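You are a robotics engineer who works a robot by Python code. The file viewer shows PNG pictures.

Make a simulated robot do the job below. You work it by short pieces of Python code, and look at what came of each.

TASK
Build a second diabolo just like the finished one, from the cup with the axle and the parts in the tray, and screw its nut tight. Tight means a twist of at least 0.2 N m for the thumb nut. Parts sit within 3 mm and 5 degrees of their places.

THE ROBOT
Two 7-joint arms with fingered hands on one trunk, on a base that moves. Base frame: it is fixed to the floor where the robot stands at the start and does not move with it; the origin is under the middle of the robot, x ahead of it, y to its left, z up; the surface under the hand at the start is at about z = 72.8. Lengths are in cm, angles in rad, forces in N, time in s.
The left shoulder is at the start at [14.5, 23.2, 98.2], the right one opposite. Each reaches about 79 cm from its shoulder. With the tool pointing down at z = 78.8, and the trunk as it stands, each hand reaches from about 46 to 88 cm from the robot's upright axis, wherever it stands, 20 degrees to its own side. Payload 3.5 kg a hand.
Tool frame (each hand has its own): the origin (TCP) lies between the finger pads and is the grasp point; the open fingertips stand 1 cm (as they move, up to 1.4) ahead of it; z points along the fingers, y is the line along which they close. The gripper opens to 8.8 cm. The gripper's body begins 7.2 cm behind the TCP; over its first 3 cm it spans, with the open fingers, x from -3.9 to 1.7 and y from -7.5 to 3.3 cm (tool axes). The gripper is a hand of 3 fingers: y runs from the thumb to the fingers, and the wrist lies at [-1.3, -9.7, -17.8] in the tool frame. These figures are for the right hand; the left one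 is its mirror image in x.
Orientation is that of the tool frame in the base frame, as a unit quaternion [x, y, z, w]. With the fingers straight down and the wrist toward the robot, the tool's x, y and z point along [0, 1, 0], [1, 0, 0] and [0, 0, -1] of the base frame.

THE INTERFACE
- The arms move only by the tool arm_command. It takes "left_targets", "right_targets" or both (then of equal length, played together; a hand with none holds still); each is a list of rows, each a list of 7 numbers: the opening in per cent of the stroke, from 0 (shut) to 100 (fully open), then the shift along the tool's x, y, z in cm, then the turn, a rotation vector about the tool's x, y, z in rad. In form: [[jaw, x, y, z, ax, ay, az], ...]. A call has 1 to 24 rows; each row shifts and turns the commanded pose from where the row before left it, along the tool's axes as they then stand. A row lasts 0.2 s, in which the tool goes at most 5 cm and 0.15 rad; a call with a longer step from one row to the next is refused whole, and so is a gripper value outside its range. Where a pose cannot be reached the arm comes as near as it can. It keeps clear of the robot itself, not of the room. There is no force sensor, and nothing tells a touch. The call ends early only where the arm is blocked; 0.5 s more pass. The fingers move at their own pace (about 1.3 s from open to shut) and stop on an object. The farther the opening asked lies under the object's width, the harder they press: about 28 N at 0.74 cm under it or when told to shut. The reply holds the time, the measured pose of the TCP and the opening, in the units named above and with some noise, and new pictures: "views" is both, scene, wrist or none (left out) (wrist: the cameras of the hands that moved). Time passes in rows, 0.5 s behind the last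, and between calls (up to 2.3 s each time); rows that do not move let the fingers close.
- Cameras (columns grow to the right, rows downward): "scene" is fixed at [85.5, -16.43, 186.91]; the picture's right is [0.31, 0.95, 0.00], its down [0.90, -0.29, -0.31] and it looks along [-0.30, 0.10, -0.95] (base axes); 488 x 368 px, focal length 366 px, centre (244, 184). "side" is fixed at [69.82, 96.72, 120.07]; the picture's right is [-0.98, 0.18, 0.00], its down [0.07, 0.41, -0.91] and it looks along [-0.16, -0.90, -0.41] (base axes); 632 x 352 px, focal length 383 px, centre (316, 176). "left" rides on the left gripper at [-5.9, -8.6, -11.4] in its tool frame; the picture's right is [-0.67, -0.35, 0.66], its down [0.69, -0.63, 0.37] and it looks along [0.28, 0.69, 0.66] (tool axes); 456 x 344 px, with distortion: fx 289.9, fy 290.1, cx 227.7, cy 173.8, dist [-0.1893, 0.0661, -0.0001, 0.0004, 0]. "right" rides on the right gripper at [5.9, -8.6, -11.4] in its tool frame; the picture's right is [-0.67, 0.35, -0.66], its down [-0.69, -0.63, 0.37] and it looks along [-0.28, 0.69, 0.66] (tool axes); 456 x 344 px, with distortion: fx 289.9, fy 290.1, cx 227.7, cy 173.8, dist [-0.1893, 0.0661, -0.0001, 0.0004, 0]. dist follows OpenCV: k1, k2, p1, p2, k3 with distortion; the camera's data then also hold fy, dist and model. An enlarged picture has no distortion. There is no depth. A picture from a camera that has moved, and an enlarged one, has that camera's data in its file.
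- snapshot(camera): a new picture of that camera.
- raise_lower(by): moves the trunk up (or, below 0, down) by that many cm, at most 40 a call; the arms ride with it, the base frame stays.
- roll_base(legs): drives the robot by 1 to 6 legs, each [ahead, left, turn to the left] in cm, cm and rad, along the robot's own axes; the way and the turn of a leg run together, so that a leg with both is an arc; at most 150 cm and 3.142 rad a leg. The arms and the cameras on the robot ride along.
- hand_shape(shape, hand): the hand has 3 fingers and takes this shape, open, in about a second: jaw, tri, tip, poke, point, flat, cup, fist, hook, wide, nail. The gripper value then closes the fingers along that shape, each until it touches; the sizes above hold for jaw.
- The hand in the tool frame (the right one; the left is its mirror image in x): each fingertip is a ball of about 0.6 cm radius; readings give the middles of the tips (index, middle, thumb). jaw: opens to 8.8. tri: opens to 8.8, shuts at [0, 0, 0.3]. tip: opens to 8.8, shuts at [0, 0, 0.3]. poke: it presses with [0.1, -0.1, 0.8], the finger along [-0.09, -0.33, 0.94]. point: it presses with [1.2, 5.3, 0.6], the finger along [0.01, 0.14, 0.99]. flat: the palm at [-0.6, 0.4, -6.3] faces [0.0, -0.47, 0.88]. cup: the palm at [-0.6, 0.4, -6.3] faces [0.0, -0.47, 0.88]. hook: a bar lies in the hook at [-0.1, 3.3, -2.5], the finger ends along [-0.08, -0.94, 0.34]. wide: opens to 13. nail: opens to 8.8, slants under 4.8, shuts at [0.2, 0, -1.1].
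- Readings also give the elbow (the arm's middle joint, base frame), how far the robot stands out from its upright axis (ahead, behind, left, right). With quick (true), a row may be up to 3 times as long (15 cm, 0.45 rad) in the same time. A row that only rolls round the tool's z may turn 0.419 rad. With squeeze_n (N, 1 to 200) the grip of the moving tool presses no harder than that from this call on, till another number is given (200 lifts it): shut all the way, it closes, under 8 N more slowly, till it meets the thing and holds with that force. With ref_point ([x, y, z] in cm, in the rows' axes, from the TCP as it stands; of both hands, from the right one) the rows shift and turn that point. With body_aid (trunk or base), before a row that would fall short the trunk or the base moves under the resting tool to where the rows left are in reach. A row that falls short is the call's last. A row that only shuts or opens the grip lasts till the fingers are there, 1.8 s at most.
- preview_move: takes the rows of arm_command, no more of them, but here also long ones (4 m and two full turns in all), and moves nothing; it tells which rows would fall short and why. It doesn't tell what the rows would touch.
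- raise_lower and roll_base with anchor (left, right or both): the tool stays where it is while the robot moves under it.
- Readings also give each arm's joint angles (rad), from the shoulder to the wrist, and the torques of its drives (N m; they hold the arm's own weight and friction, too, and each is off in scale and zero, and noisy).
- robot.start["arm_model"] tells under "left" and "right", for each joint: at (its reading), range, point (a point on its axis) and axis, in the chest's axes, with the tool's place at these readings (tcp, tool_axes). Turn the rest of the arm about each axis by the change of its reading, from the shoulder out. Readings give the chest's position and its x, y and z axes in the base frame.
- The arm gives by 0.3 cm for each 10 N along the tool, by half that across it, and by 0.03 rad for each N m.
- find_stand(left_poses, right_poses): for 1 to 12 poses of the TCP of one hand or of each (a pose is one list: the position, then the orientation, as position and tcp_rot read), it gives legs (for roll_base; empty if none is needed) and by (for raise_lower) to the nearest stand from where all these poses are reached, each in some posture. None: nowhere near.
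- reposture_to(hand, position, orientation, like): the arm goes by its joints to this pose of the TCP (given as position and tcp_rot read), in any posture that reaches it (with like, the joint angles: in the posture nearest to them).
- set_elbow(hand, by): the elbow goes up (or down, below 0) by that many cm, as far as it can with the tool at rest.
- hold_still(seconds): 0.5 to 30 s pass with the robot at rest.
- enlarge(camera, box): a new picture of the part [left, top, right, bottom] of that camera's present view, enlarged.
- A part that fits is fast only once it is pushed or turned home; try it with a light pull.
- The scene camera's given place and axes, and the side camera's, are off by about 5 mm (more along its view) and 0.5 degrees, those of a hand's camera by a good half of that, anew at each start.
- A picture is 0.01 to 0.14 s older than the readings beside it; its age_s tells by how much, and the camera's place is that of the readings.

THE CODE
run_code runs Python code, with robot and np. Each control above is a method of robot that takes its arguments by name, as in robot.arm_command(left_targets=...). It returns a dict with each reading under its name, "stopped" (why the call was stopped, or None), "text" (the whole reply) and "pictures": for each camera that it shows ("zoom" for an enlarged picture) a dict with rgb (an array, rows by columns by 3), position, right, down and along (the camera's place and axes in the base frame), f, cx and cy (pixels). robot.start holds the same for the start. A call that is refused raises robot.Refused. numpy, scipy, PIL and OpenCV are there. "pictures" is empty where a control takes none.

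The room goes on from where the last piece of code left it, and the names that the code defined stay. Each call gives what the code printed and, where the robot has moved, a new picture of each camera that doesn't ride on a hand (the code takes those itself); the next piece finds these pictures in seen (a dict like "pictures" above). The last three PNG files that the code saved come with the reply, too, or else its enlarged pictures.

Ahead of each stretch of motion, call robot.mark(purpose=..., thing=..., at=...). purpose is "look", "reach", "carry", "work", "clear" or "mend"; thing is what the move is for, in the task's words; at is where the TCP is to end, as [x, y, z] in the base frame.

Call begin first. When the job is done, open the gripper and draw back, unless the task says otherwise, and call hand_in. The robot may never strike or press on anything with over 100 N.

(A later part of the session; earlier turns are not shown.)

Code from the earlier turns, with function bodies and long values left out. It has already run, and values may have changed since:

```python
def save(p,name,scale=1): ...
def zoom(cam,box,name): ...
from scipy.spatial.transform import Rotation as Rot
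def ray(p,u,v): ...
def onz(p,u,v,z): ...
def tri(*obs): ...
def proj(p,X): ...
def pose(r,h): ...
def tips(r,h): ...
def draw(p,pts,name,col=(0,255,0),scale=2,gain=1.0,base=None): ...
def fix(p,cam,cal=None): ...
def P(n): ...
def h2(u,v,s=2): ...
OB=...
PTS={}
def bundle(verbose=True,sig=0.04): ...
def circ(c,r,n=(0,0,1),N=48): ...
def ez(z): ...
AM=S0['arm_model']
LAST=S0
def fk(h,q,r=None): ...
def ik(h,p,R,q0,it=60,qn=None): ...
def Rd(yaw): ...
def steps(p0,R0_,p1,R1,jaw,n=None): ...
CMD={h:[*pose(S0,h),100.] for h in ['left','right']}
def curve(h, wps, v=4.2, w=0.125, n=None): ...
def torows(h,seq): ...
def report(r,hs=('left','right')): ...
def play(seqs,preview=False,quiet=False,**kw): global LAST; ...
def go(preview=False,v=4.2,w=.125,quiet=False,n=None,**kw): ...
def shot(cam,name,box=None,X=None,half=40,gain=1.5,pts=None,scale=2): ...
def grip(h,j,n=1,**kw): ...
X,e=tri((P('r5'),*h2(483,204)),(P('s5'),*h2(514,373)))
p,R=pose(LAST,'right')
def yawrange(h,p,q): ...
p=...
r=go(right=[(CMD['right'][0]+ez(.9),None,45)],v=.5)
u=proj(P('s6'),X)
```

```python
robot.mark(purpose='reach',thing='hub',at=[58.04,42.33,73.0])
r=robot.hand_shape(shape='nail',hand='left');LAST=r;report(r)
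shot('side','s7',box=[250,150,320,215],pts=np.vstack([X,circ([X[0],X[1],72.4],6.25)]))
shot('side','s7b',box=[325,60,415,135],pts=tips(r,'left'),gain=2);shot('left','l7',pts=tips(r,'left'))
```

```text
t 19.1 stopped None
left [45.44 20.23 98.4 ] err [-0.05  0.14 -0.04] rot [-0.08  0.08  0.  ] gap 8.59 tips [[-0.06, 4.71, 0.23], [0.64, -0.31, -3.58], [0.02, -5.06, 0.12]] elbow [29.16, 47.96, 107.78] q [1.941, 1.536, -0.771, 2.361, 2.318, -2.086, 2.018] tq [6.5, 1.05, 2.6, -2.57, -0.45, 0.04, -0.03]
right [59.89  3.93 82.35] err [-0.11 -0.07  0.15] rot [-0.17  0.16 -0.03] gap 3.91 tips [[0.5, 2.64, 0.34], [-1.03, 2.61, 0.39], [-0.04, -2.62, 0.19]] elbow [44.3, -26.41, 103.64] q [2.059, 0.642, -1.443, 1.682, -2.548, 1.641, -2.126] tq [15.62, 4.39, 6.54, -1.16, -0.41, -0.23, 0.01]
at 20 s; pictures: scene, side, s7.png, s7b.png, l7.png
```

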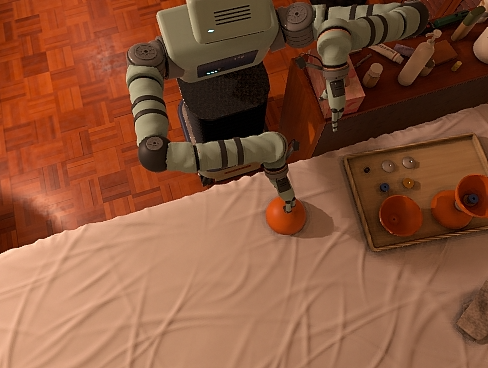

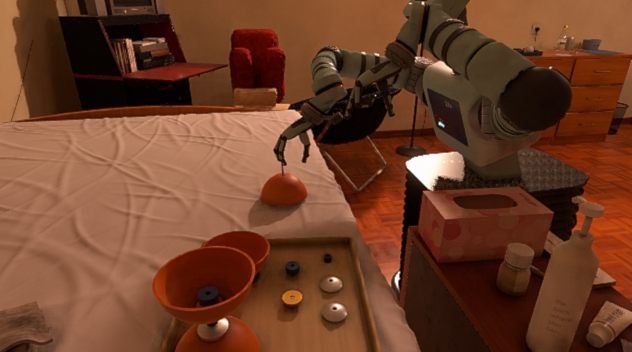

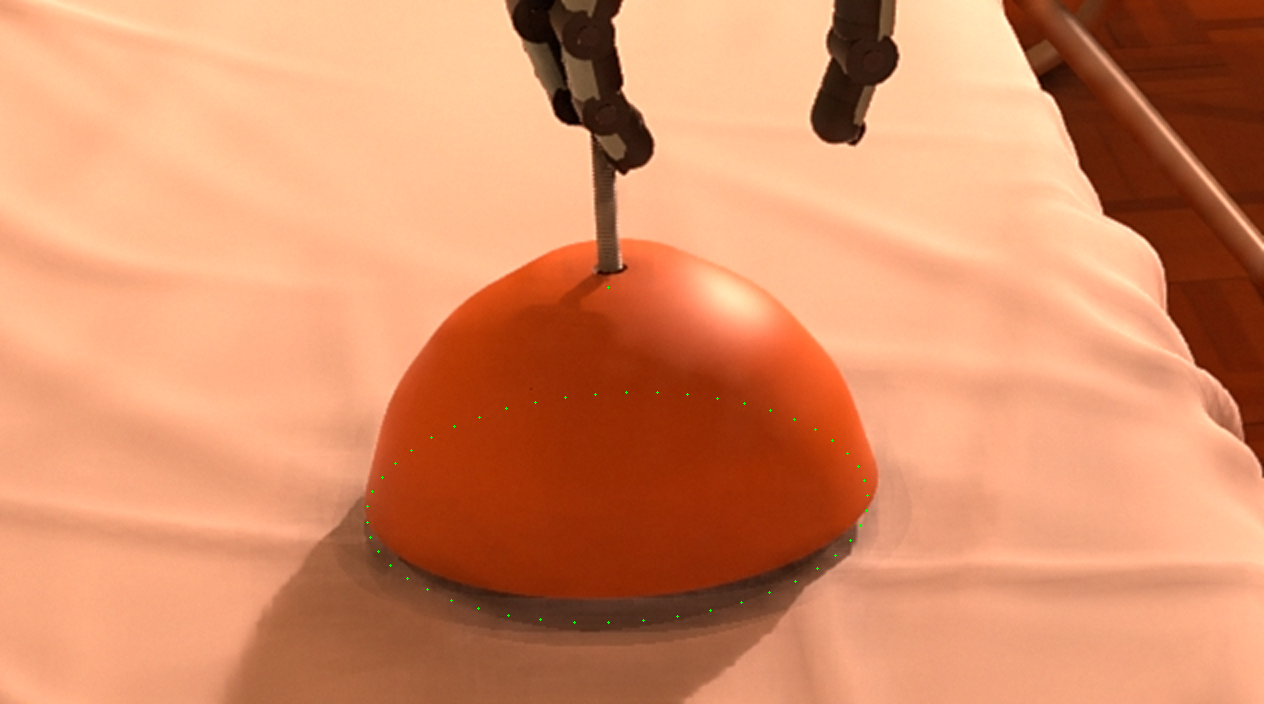

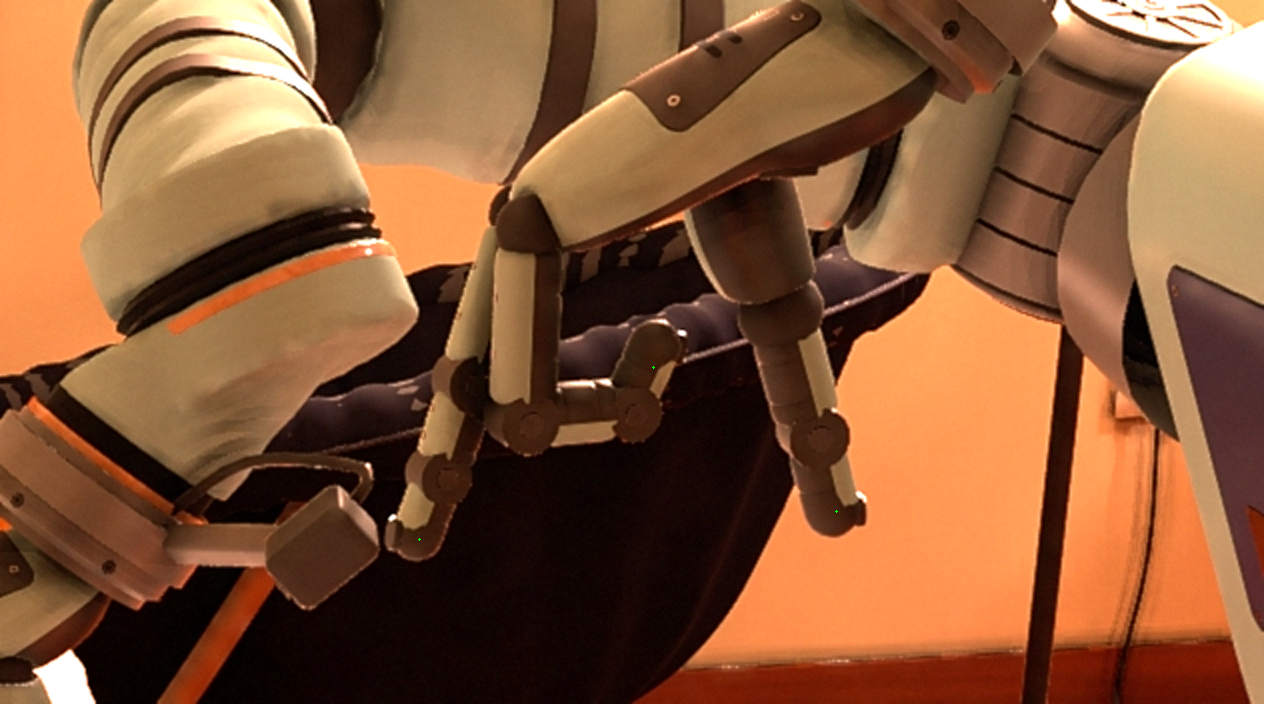

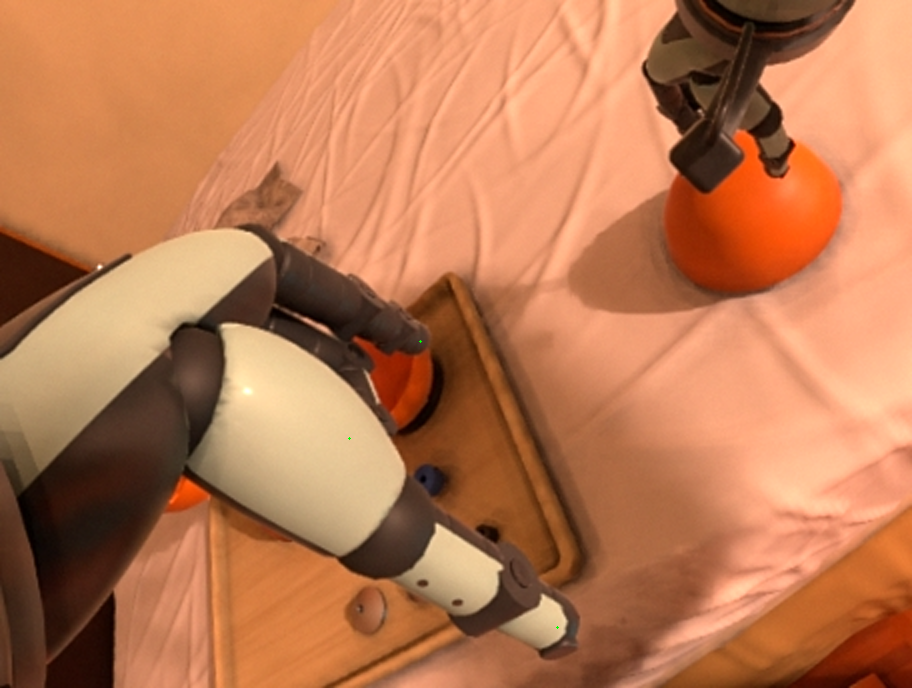

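```python
robot.mark(purpose='mend',thing='cup with the axle',at=[60,4,81.7])
r=go(right=[(CMD['right'][0]-ez(.5),None,45)],v=.5)
r=robot.hand_shape(shape='tip',hand='right');LAST=r;CMD['right'][2]=100;report(r,['right'])
shot('side','s8',box=[250,145,320,215],pts=np.vstack([X,circ([X[0],X[1],72.4],6.25)]));shot('right','r8',X=X+ez(3),half=70)
```

```text
t 21.3 stopped None
right [59.96  3.99 82.03] err [-0.04 -0.01  0.33] rot [-0.17  0.16 -0.03] gap 4.02 tips [[0.44, 2.67, 0.22], [-0.86, 2.52, 0.33], [-0.04, -2.62, 0.19]] elbow [44.23, -25.98, 103.19] q [2.053, 0.639, -1.447, 1.684, -2.555, 1.634, -2.119] tq [14.4, 4.41, 6.06, -1.59, -0.29, -0.06, -0.05]
t 22.2 stopped None
right [59.96  3.95 82.02] err [-0.04 -0.05  0.32] rot [-0.25  0.07 -0.03] gap 8.22 tips [[0.19, 4.83, 0.22], [-0.63, -0.42, -3.52], [0.04, -4.97, 0.14]] elbow [44.23, -25.98, 103.19] q [2.053, 0.641, -1.447, 1.684, -2.555, 1.635, -2.119] tq [14.93, 4.09, 5.86, -1.29, -0.23, -0.16, 0.04]
at 22 s; pictures: scene, side, s8.png, r8.png
```

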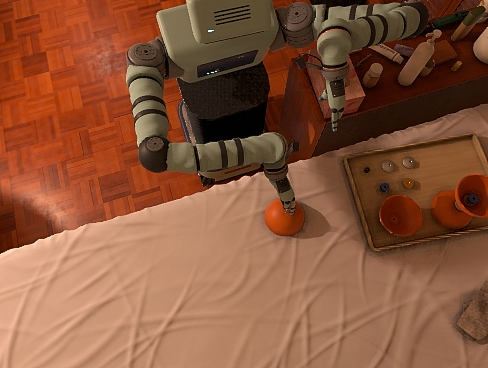

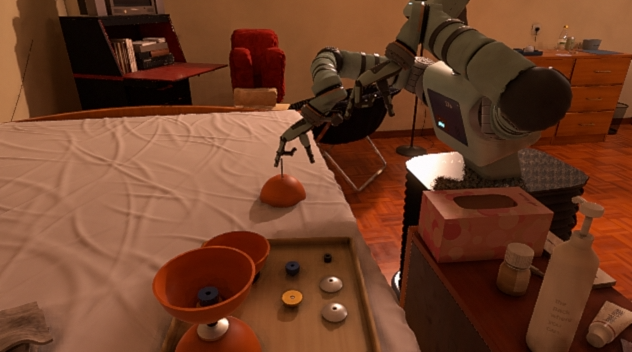

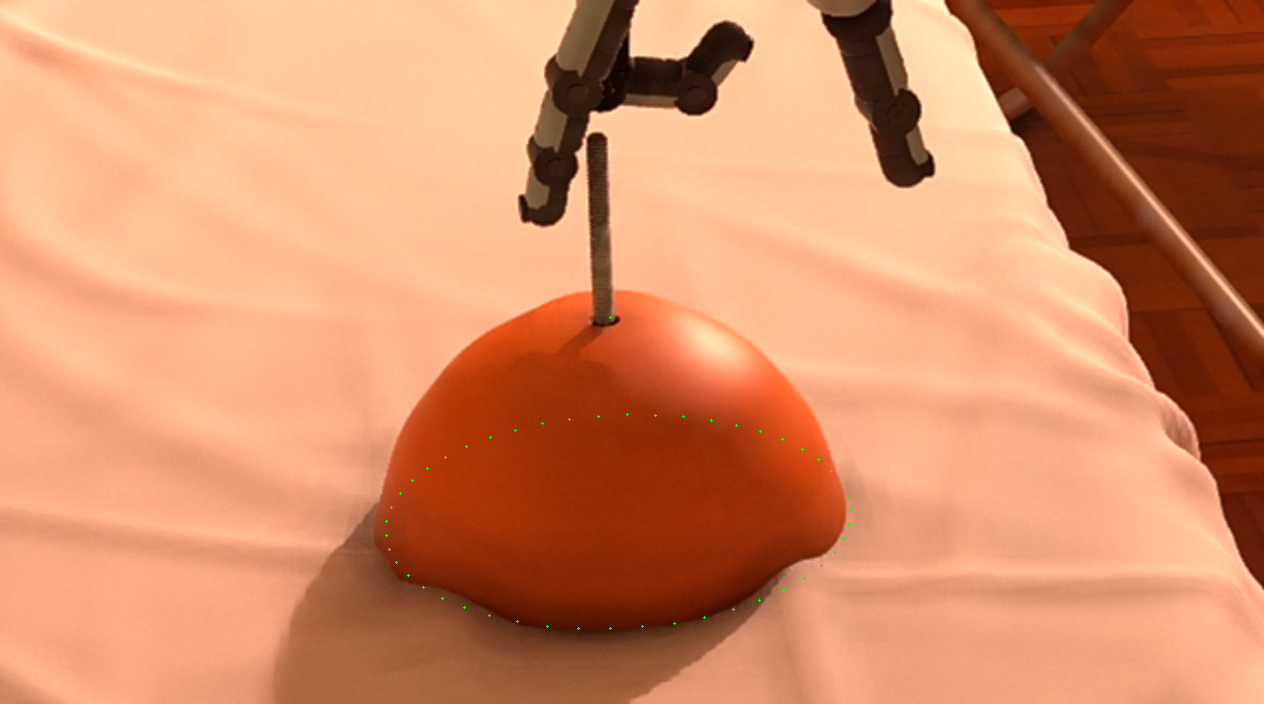

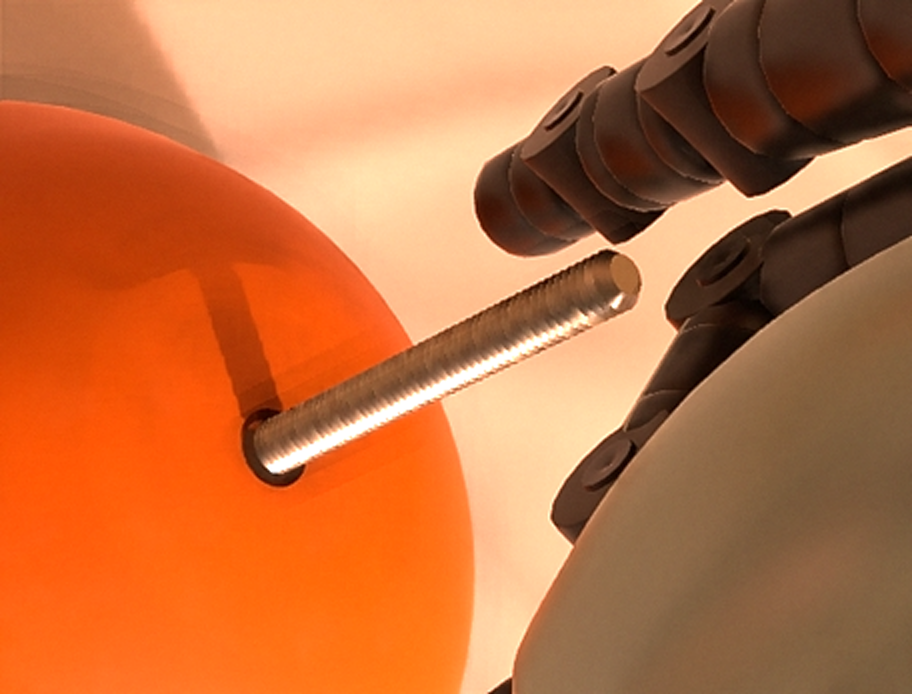

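```python
OB['axtop']=[('r8',*h2(624,274)),('s8',*h2(597,135))];OB['axbase']=[('r8',*h2(273,447)),('s8',*h2(605,320))]
bundle(False);print(PTS['axtop'],PTS['axbase'])
def margin(h,q):
    lo,hi=np.array(AM[h]['range']).T;return np.minimum(q-lo,hi-q).min()
def track(h,q,p0,Ra,p1,Rb,n=8):
    w=Rot.from_matrix(Ra.T@Rb).as_rotvec();m=9;tot=0
    for s in np.linspace(0,1,n+1)[1:]:
        q2,e=ik(h,p0+(p1-p0)*s,Ra@Rot.from_rotvec(w*s).as_matrix(),q,it=25)
        if e>.2: return None
        tot+=np.abs(q2-q).sum();q=q2;m=min(m,margin(h,q))
    return q,m,tot,np.degrees(np.linalg.norm(w))
def frame(z,roll):
    z=np.array(z,float);z/=np.linalg.norm(z);y=np.cross([0,0,1],z);y/=np.linalg.norm(y);y=Rot.from_rotvec(z*np.radians(roll)).apply(y)
    return np.stack([np.cross(y,z),y,z],1)
pl=np.array([58.9,49.3,82]);ql,_=ik('left',pl,Rd(20),LAST['left_joint angles'])
pr=np.array([63,3.5,87.]);qr,_=ik('right',pr,Rd(0),LAST['right_joint angles'])
H=np.array([58,8,94.])
for az in (-110,-90,-70):
    a=np.array([np.cos(np.radians(az)),np.sin(np.radians(az)),0])
    print('az',az)
    for roll in range(-135,136,22):
        RLh=frame(a,roll);tl=track('left',ql,pl,Rd(20),H,RLh)
        RRh=frame(-a,roll+180);tr=track('right',qr,pr,Rd(0),H,RRh)
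        f=lambda t:None if t is None else (round(t[1],2),round(t[2],1),round(t[3]))
        print(roll,'L y',RLh[:,1].round(2),f(tl),'  R y',RRh[:,1].round(2),f(tr))
```

```text
[63.203  3.91  83.37 ] [63.196  3.914 78.102]
az -110
-135 L y [-0.66  0.24 -0.71] None   R y [-0.66  0.24  0.71] None
-113 L y [-0.37  0.13 -0.92] None   R y [-0.37  0.13  0.92] None
-91 L y [-0.02  0.01 -1.  ] None   R y [-0.02  0.01  1.  ] None
-69 L y [ 0.34 -0.12 -0.93] (np.float64(0.22), np.float64(4.7), 94)   R y [ 0.34 -0.12  0.93] None
-47 L y [ 0.64 -0.23 -0.73] (np.float64(0.37), np.float64(3.7), 90)   R y [ 0.64 -0.23  0.73] None
-25 L y [ 0.85 -0.31 -0.42] (np.float64(0.42), np.float64(3.0), 91)   R y [ 0.85 -0.31  0.42] None
-3 L y [ 0.94 -0.34 -0.05] (np.float64(0.39), np.float64(3.7), 96)   R y [ 0.94 -0.34  0.05] None
19 L y [ 0.89 -0.32  0.33] (np.float64(0.34), np.float64(5.6), 104)   R y [ 0.89 -0.32 -0.33] None
41 L y [ 0.71 -0.26  0.66] (np.float64(0.4), np.float64(7.5), 115)   R y [ 0.71 -0.26 -0.66] None
63 L y [ 0.43 -0.16  0.89] (np.float64(0.06), np.float64(10.7), 128)   R y [ 0.43 -0.16 -0.89] (np.float64(0.37), np.float64(4.8), 116)
85 L y [ 0.08 -0.03  1.  ] None   R y [ 0.08 -0.03 -1.  ] (np.float64(0.62), np.float64(4.9), 129)
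107 L y [-0.27  0.1   0.96] None   R y [-0.27  0.1  -0.96] (np.float64(0.7), np.float64(5.3), 143)
129 L y [-0.59  0.22  0.78] None   R y [-0.59  0.22 -0.78] (np.float64(0.74), np.float64(6.2), 158)
az -90
-135 L y [-0.71 -0.   -0.71] None   R y [-0.71 -0.    0.71] None
-113 L y [-0.39 -0.   -0.92] None   R y [-0.39 -0.    0.92] None
-91 L y [-0.02 -0.   -1.  ] (np.float64(0.21), np.float64(5.4), 110)   R y [-0.02 -0.    1.  ] None
-69 L y [ 0.36  0.   -0.93] (np.float64(0.47), np.float64(4.3), 100)   R y [0.36 0.   0.93] None
-47 L y [ 0.68  0.   -0.73] (np.float64(0.5), np.float64(4.0), 93)   R y [0.68 0.   0.73] (np.float64(0.03), np.float64(7.9), 99)
-25 L y [ 0.91  0.   -0.42] (np.float64(0.43), np.float64(4.2), 90)   R y [0.91 0.   0.42] (np.float64(0.07), np.float64(7.0), 93)
-3 L y [ 1.    0.   -0.05] (np.float64(0.42), np.float64(5.6), 91)   R y [1.   0.   0.05] (np.float64(0.09), np.float64(6.2), 90)
19 L y [0.95 0.   0.33] (np.float64(0.46), np.float64(4.5), 96)   R y [ 0.95  0.   -0.33] (np.float64(0.13), np.float64(5.2), 92)
41 L y [0.75 0.   0.66] (np.float64(0.29), np.float64(7.6), 105)   R y [ 0.75  0.   -0.66] (np.float64(0.55), np.float64(4.7), 97)
63 L y [0.45 0.   0.89] (np.float64(0.41), np.float64(9.7), 116)   R y [ 0.45  0.   -0.89] (np.float64(0.67), np.float64(4.3), 106)
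85 L y [0.09 0.   1.  ] (np.float64(0.49), np.float64(10.0), 129)   R y [ 0.09  0.   -1.  ] (np.float64(0.7), np.float64(4.2), 117)
107 L y [-0.29 -0.    0.96] (np.float64(0.48), np.float64(7.8), 143)   R y [-0.29 -0.   -0.96] (np.float64(0.73), np.float64(4.7), 130)
129 L y [-0.63 -0.    0.78] None   R y [-0.63 -0.   -0.78] (np.float64(0.72), np.float64(5.9), 145)
az -70
-135 L y [-0.66 -0.24 -0.71] None   R y [-0.66 -0.24  0.71] None
-113 L y [-0.37 -0.13 -0.92] (np.float64(0.04), np.float64(6.6), 134)   R y [-0.37 -0.13  0.92] (np.float64(0.07), np.float64(11.2), 147)
-91 L y [-0.02 -0.01 -1.  ] (np.float64(0.17), np.float64(6.3), 121)   R y [-0.02 -0.01  1.  ] (np.float64(0.16), np.float64(9.2), 133)
-69 L y [ 0.34  0.12 -0.93] None   R y [0.34 0.12 0.93] (np.float64(0.32), np.float64(7.2), 119)
-47 L y [ 0.64  0.23 -0.73] None   R y [0.64 0.23 0.73] (np.float64(0.5), np.float64(6.0), 108)
-25 L y [ 0.85  0.31 -0.42] (np.float64(0.23), np.float64(6.8), 93)   R y [0.85 0.31 0.42] (np.float64(0.57), np.float64(6.3), 98)
-3 L y [ 0.94  0.34 -0.05] (np.float64(0.23), np.float64(6.4), 90)   R y [0.94 0.34 0.05] (np.float64(0.61), np.float64(5.5), 92)
19 L y [0.89 0.32 0.33] (np.float64(0.25), np.float64(6.8), 92)   R y [ 0.89  0.32 -0.33] (np.float64(0.64), np.float64(4.1), 90)
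41 L y [0.71 0.26 0.66] (np.float64(0.3), np.float64(8.0), 97)   R y [ 0.71  0.26 -0.66] (np.float64(0.67), np.float64(3.7), 92)
63 L y [0.43 0.16 0.89] (np.float64(0.08), np.float64(11.1), 106)   R y [ 0.43  0.16 -0.89] (np.float64(0.7), np.float64(3.5), 98)
85 L y [0.08 0.03 1.  ] None   R y [ 0.08  0.03 -1.  ] (np.float64(0.73), np.float64(3.5), 107)
107 L y [-0.27 -0.1   0.96] None   R y [-0.27 -0.1  -0.96] (np.float64(0.73), np.float64(4.3), 118)
129 L y [-0.59 -0.22  0.78] None   R y [-0.59 -0.22 -0.78] None
at 22 s; pictures: none, as the robot has not moved
```

```python
RRH=frame([0,1,0],180+80);print(RRH)
WAIT=np.array([63,-15,93.])
wp=[([60,4,86],None,100),(WAIT,RRH,75)]
go(right=wp,preview=True)
robot.mark(purpose='clear',thing='cup with the axle',at=list(WAIT))
r=go(right=wp)
shot('right','r9',pts=PTS['axtop']);shot('right','r9z',X=PTS['axtop']-ez(2),half=40,pts=np.vstack([PTS['axtop'],PTS['axbase']]),gain=1.2)
shot('scene','c9',X=PTS['axtop']-ez(2),half=40,pts=np.vstack([PTS['axtop'],PTS['axbase']]),gain=1.2)
```

```text
[[ 0.985  0.174  0.   ]
 [-0.     0.     1.   ]
 [ 0.174 -0.985  0.   ]]
20 rows: every row is in reach
right fingertips at the last pose, as now bent (base frame): [[64.0, -14.8, 88.4], [62.2, -18.6, 93.5], [62.0, -14.9, 98.1]]
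t 26.7 stopped None
right [ 62.9  -15.1   93.18] err [-0.1  -0.1   0.18] rot [-0.23 -0.22 -0.18] gap 6.79 tips [[0.06, 3.84, 0.39], [-0.84, -0.33, -3.93], [-0.01, -3.78, 0.24]] elbow [35.66, -44.53, 92.48] q [1.309, 1.112, -0.468, 1.52, -1.599, 1.583, -1.51] tq [13.45, 7.31, 5.82, 0.9, 0.45, -0.06, -0.07]
at 27 s; pictures: scene, side, r9.png, r9z.png, c9.png
```

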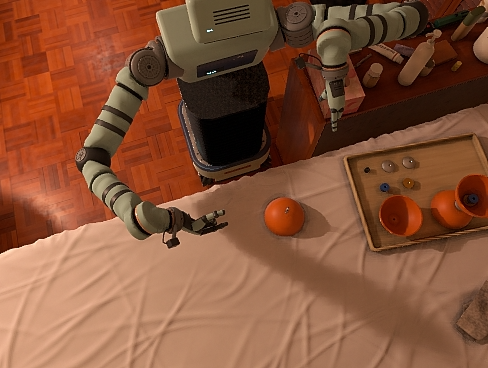

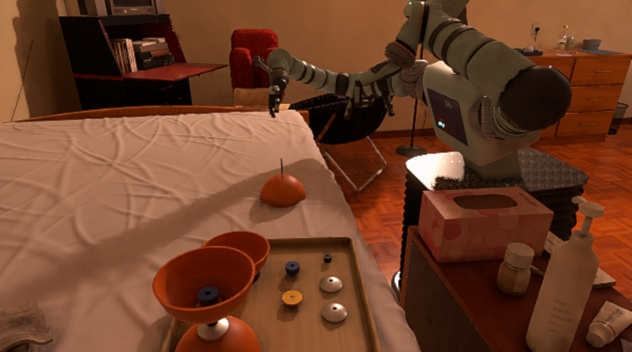

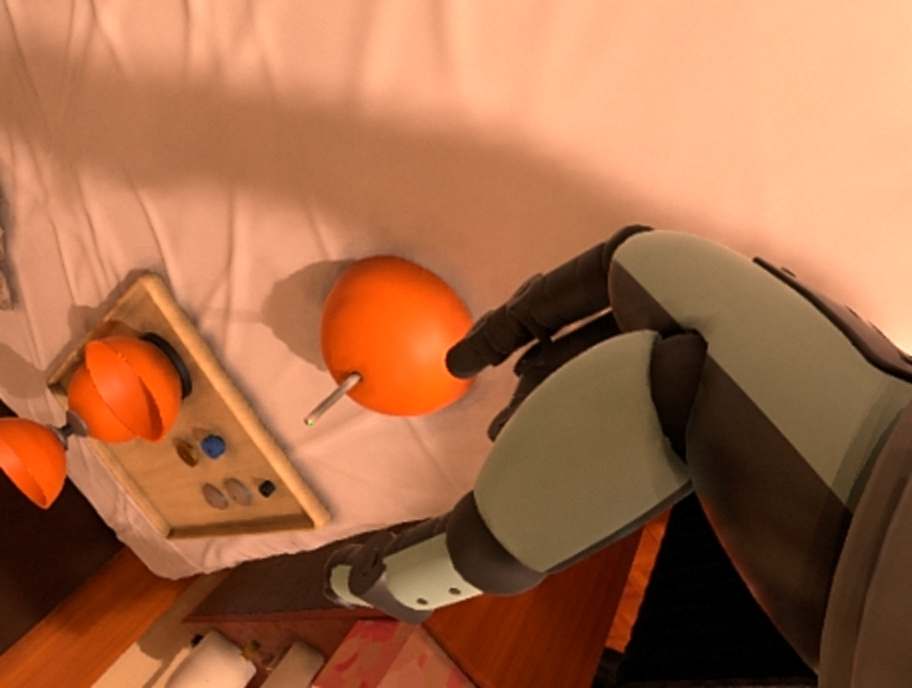

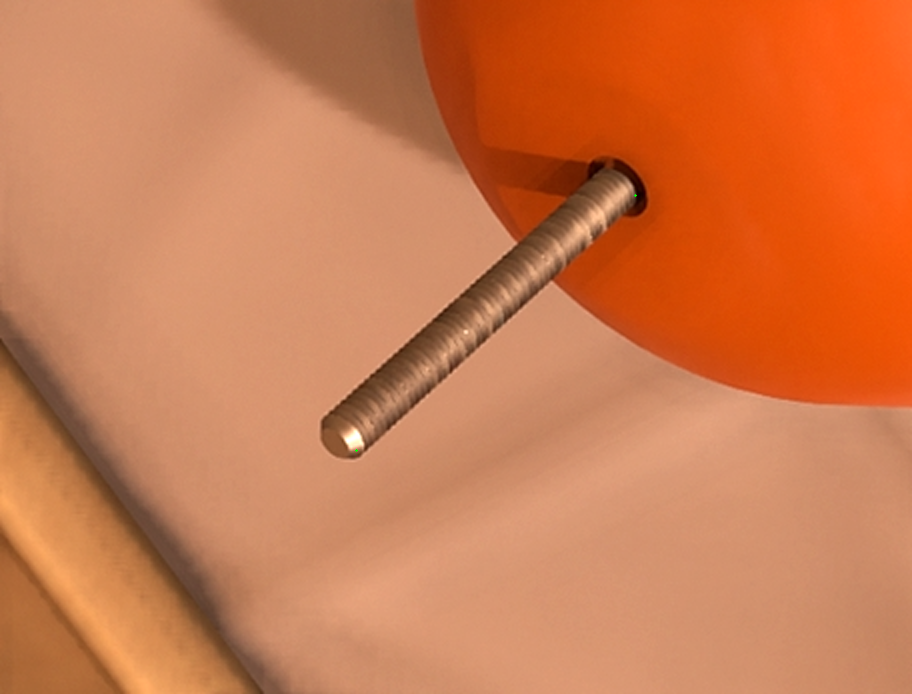

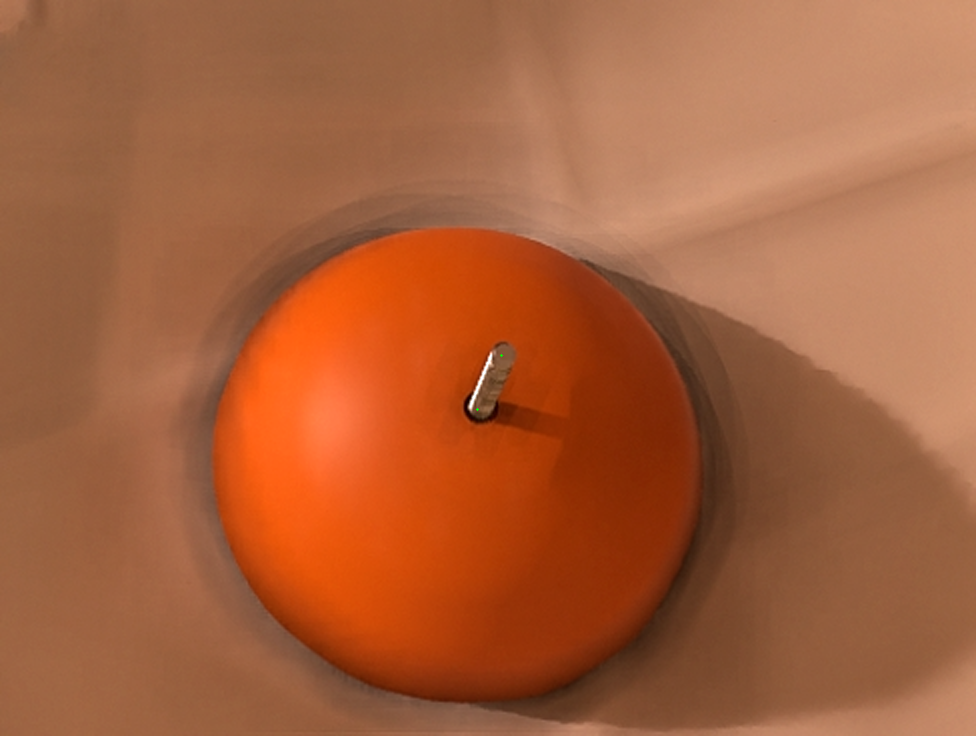

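```python
shot('right','r9m',box=[0,185,76,245],gain=1.6);shot('right','r9t',box=[78,210,146,262],gain=1.6,pts=np.array([PTS[k] for k in ['hub1','hub2','spacer','nut','washer']]))
shot('scene','c9b',X=PTS['axtop']-ez(2),half=15,gain=1.2)
```

```text
at 27 s; pictures: r9m.png, r9t.png, c9b.png
```

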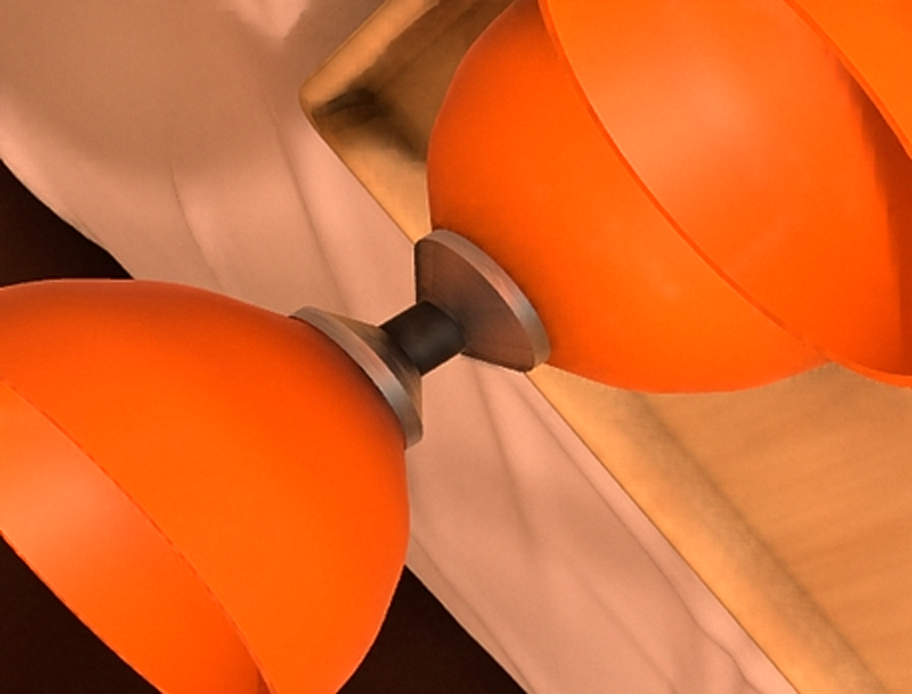

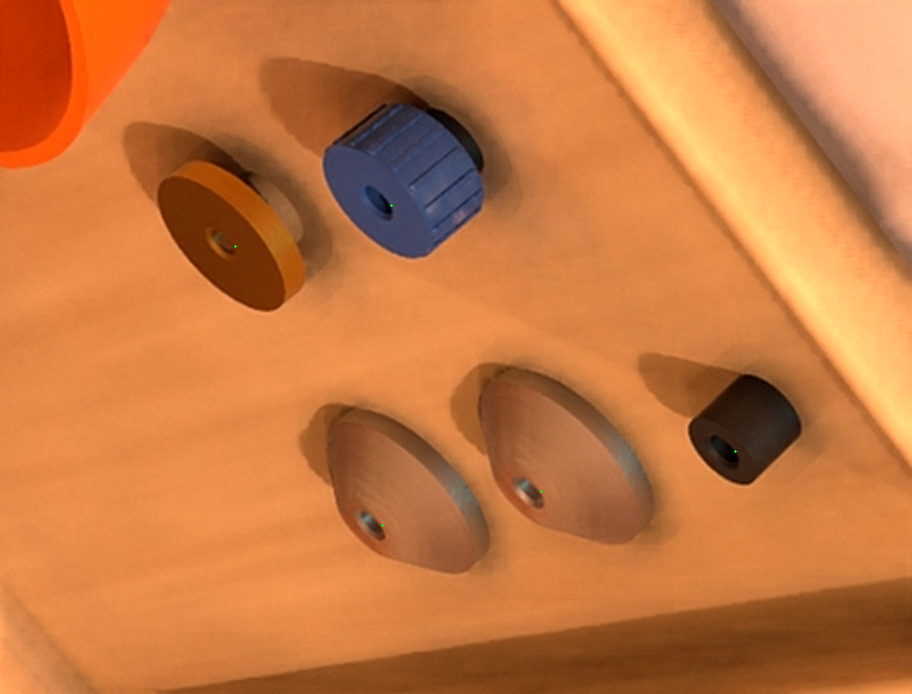

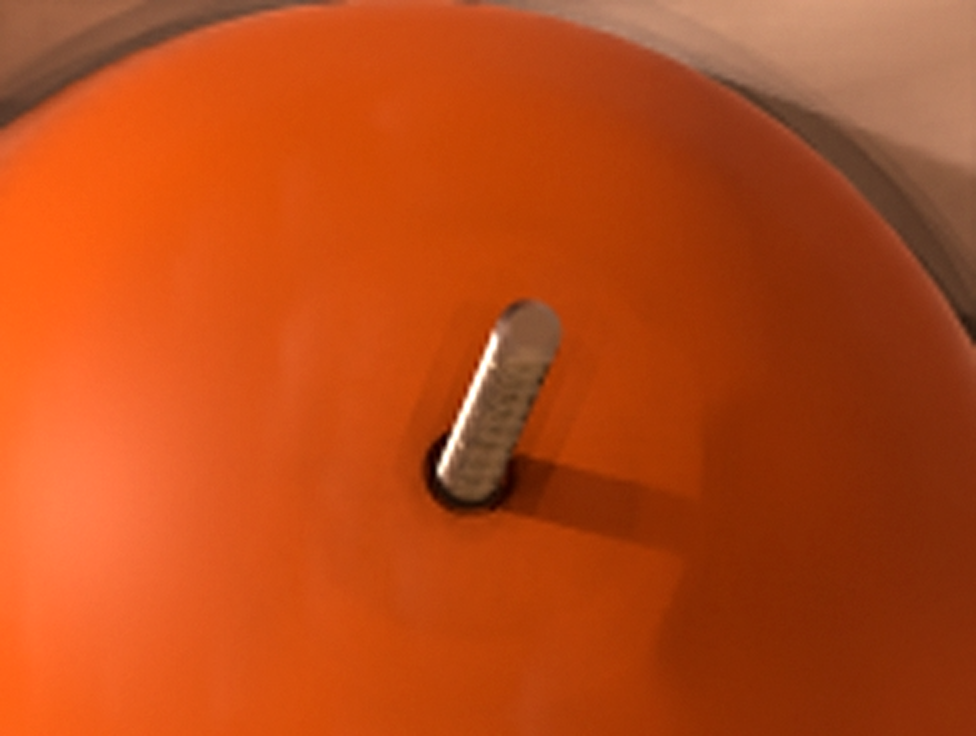

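```python
OB['axtop']+=[('r9z',*h2(335,441)),('c9b',*h2(528,327))];OB['axbase']+=[('r9z',*h2(618,186)),('c9b',*h2(470,471))]
for k,uv in dict(hub1=(528,493),hub2=(371,526),spacer=(723,452),nut=(378,203),washer=(221,242)).items(): OB[k].append(('r9t',*h2(*uv)))
bundle(True)
H1=PTS['hub1'];Y1=20
wp=[([54,37,88],Rd(14),70),([H1[0],H1[1],77.5],Rd(Y1),54)]
go(left=wp,preview=True)
q,e=ik('left',np.array([H1[0],H1[1],73.2]),Rd(Y1),LAST['left_joint angles']);print(q,fk('left',q)[2][3:6])
```

```text
K j [-0.024  0.03 ]
K j [0.034 0.203]
K j [0.041 0.005]
K j [-0.066 -0.069]
K k [ 0.005 -0.15 ]
K k [ 0.012 -0.015]
K k [ 0.063 -0.097]
K l [0.085 0.003]
K l [0.186 0.049]
K n [0.018 0.096]
K n [-0.047 -0.063]
K m [-0.009  0.013]
K o [-0.064 -0.017]
K o [-0.054 -0.048]
K o [ 0.046 -0.048]
K s1 [ 0.164 -0.014]
K s1 [0.162 0.009]
spacer [57.144 34.806 74.149] [('g', [0.0, 0.0]), ('e', [0.0, -0.01]), ('m', [0.01, 0.04]), ('r9t', [0.0, -0.05])]
hub1 [58.044 42.289 74.147] [('g', [0.0, 0.0]), ('e', [0.01, -0.0]), ('r9t', [0.02, -0.07])]
hub2 [58.895 49.258 74.196] [('g', [0.0, -0.0]), ('e', [0.01, -0.0]), ('m', [0.03, -0.02]), ('r9t', [-0.04, -0.04])]
nut [64.491 37.451 74.764] [('g', [0.0, 0.0]), ('e', [0.01, 0.0]), ('m', [0.02, -0.03]), ('r9t', [-0.01, -0.01])]
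washer [65.486 45.381 74.186] [('g', [-0.0, -0.0]), ('e', [-0.01, 0.0]), ('r9t', [-0.01, 0.03])]
axtop0 [ 61.737 -42.578  83.318] [('h', [0.0, 0.01]), ('c', [-0.01, -0.01]), ('r1z', [-0.01, 0.03])]
axbase0 [ 61.756 -42.564  78.083] [('h', [0.0, -0.02]), ('c', [-0.02, 0.0]), ('r1z', [0.01, 0.02])]
mnut [77.502 54.99  85.258] [('f', [-0.01, -0.01]), ('d', [-0.01, 0.0])]
axtop [63.244  3.896 83.385] [('r8', [-0.0, -0.02]), ('s8', [-0.0, 0.0]), ('r9z', [0.06, 0.08]), ('c9b', [-0.0, 0.02])]
axbase [63.255  3.911 78.123] [('r8', [0.0, -0.05]), ('s8', [-0.0, 0.01]), ('r9z', [0.02, 0.07]), ('c9b', [-0.02, 0.0])]
{'scene': (array([-0.03, -0.08,  0.67]), array([ 0.32, -0.15,  0.12])), 'side': (array([-0.17, -0.2 , -0.13]), array([-0.09, -0.39,  0.14])), 'left': (array([0.19, 0.15, 0.08]), array([ 0.01,  0.24, -0.07])), 'right': (array([0.05, 0.12, 0.18]), array([-0.07,  0.17, -0.08]))} 11.320731331031212
11 rows: every row is in reach
left fingertips at the last pose, as now bent (base frame): [[62.5, 43.9, 77.5], [57.4, 42.9, 81.6], [53.3, 40.5, 77.6]]
[ 1.034  1.653 -0.887  1.899  1.261 -1.11   1.491] [[23.699 52.18  99.094]
 [32.679 49.999 96.522]
 [48.505 40.163 90.987]]
at 27 s; pictures: scene, side
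```

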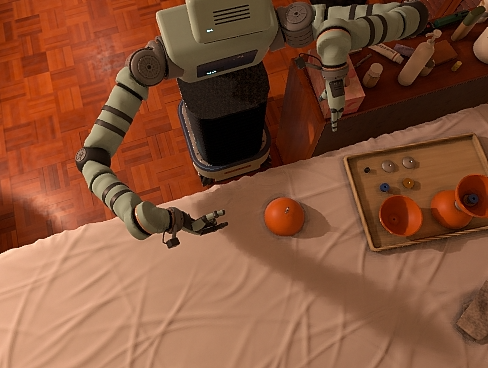

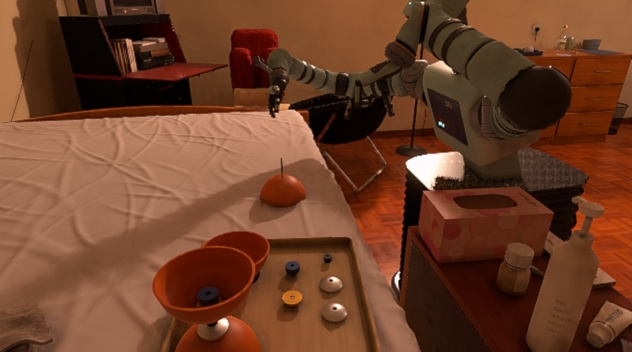

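```python
shot('scene','c10',box=[390,15,470,95],gain=2);shot('side','s10',box=[500,180,632,290],gain=2)
```

```text
at 27 s; pictures: c10.png, s10.png
```

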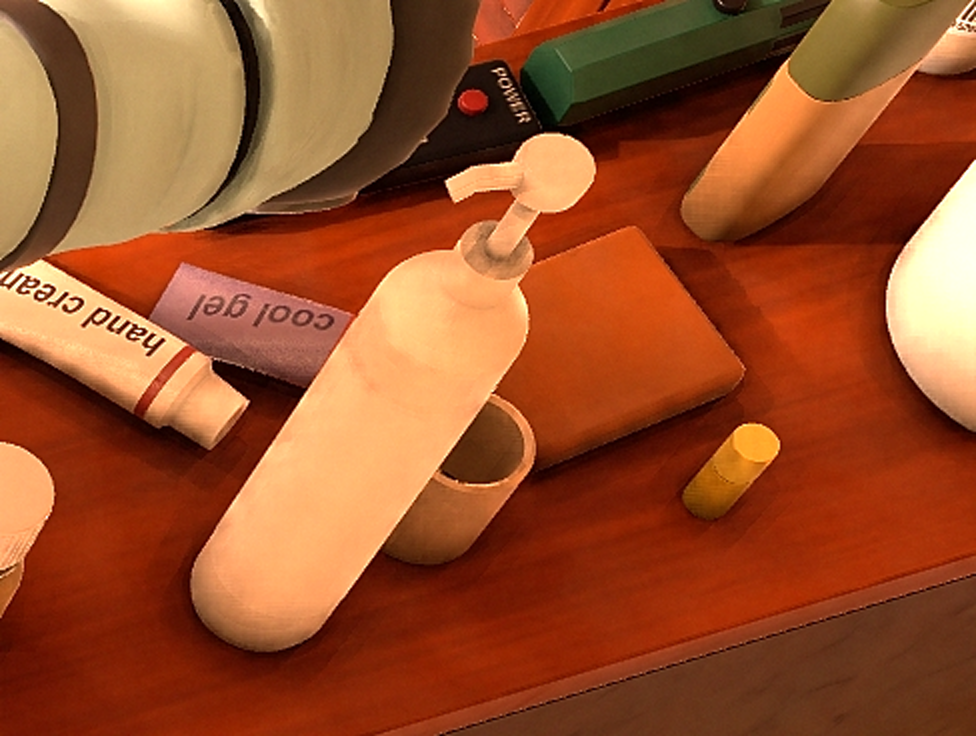

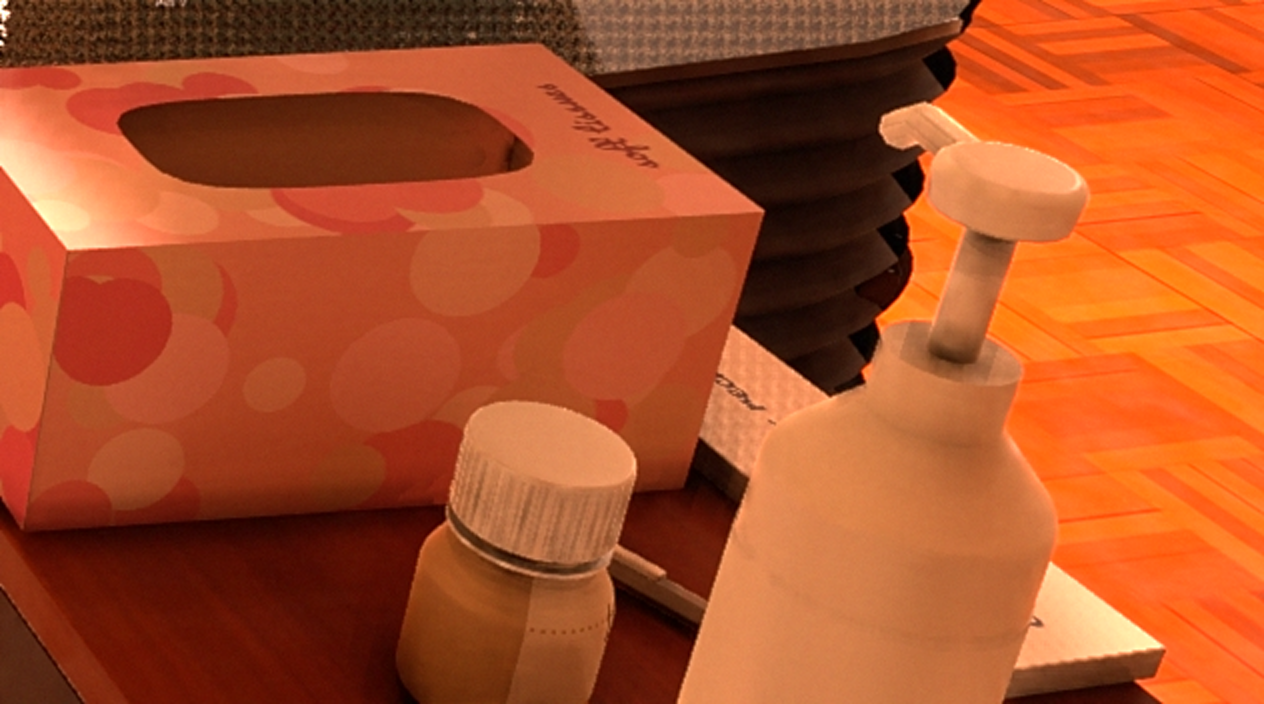

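```python
NOZ=tri((P('c10'),*h2(455,187)),(P('s10'),*h2(895,125)));print(NOZ)
robot.mark(purpose='reach',thing='hub',at=[58.04,42.29,73.0])
r=robot.roll_base(legs=[[3,-10,0]],anchor='right');LAST=r;print(r['text'])
```

```text
(array([29.072, 58.67 , 96.64 ]), array([0.094, 0.094]))
time: 29.5
left_position: [48.41, 10.05, 98.34]
left_tcp_rot: [0.707, 0.708, -0.002, -0.001]
left_finger_gap: 8.57
left_shape: nail
left_fingertips: [[-0.06, 4.71, 0.23], [0.77, -0.33, -3.87], [0.02, -5.06, 0.12]]
left_joint angles: [1.937, 1.536, -0.771, 2.361, 2.314, -2.084, 2.016]
left_joint torques: [6.05, 0.65, 2.56, -3.11, -0.54, 0.11, -0.02]
left_elbow: [31.89, 38.06, 107.25]
right_position: [62.96, -15.16, 93.2]
right_tcp_rot: [0.706, 0.063, 0.063, -0.703]
right_finger_gap: 6.95
right_shape: tip
right_fingertips: [[0.01, 3.9, 0.4], [-0.84, -0.33, -3.93], [-0.01, -4.04, 0.28]]
right_joint angles: [1.365, 0.974, -0.531, 1.723, -1.728, 1.426, -1.157]
right_joint torques: [13.42, 5.54, 5.44, 0.85, 0.25, -0.27, -0.1]
right_elbow: [41.04, -51.24, 90.59]
trunk travel left (down, up): [-7.5, 37.9]
robot x, y, heading: [3.18, -10.18, -0.001]
stands out: [65.7, 25.3, 54.5, 48.9]
chest position: [11.54, -10.09, 97.9]
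chest axes: [[0.9284, -0.0001, -0.3717], [-0.0001, 1.0, -0.0006], [0.3717, 0.0006, 0.9284]]
at 30 s; pictures: scene, side
```

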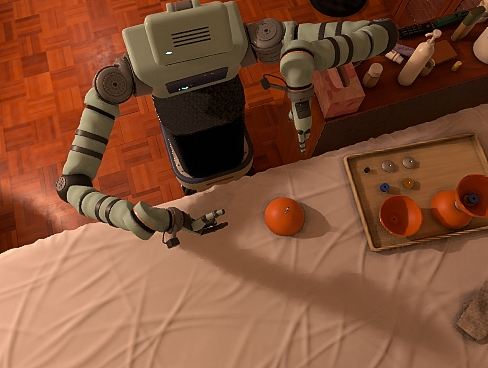

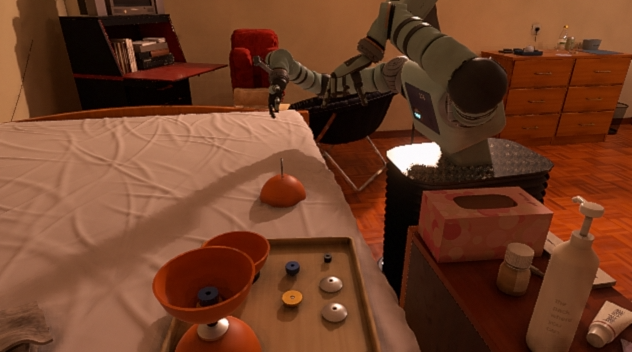

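```python
CMD['left']=[np.array([48.44,10.03,98.37]),Rd(-0.06),100.]
H1=PTS['hub1'];Y1=20
wp=[([56,35,86],Rd(14),66),([H1[0],H1[1],76.6],Rd(Y1),54)]
r=go(left=wp)
pts=np.vstack([H1,circ(H1-ez(.85),2.1),tips(r,'left')])
shot('left','l11',pts=np.array([PTS[k] for k in ['hub1','hub2','spacer','nut','washer']]));shot('left','l11z',X=H1,half=90,pts=pts);shot('side','s11',X=H1+ez(2),half=55,pts=pts,gain=1.8)
```

```text
t 33.1 stopped None
left [57.78 42.35 76.79] err [-0.264  0.061  0.19 ] rot [ 0.13  0.19 -0.05] gap 4.77 tips [[-0.02, 2.97, -1.11], [0.82, -0.27, -4.04], [0.02, -3.04, -1.12]] elbow [21.48, 42.37, 105.86] q [1.115, 1.941, -1.101, 1.812, 1.491, -0.759, 1.082] tq [5.46, 8.72, 3.73, -1.32, -0.14, 0.25, 0.03]
at 33 s; pictures: scene, side, l11.png, l11z.png, s11.png
```

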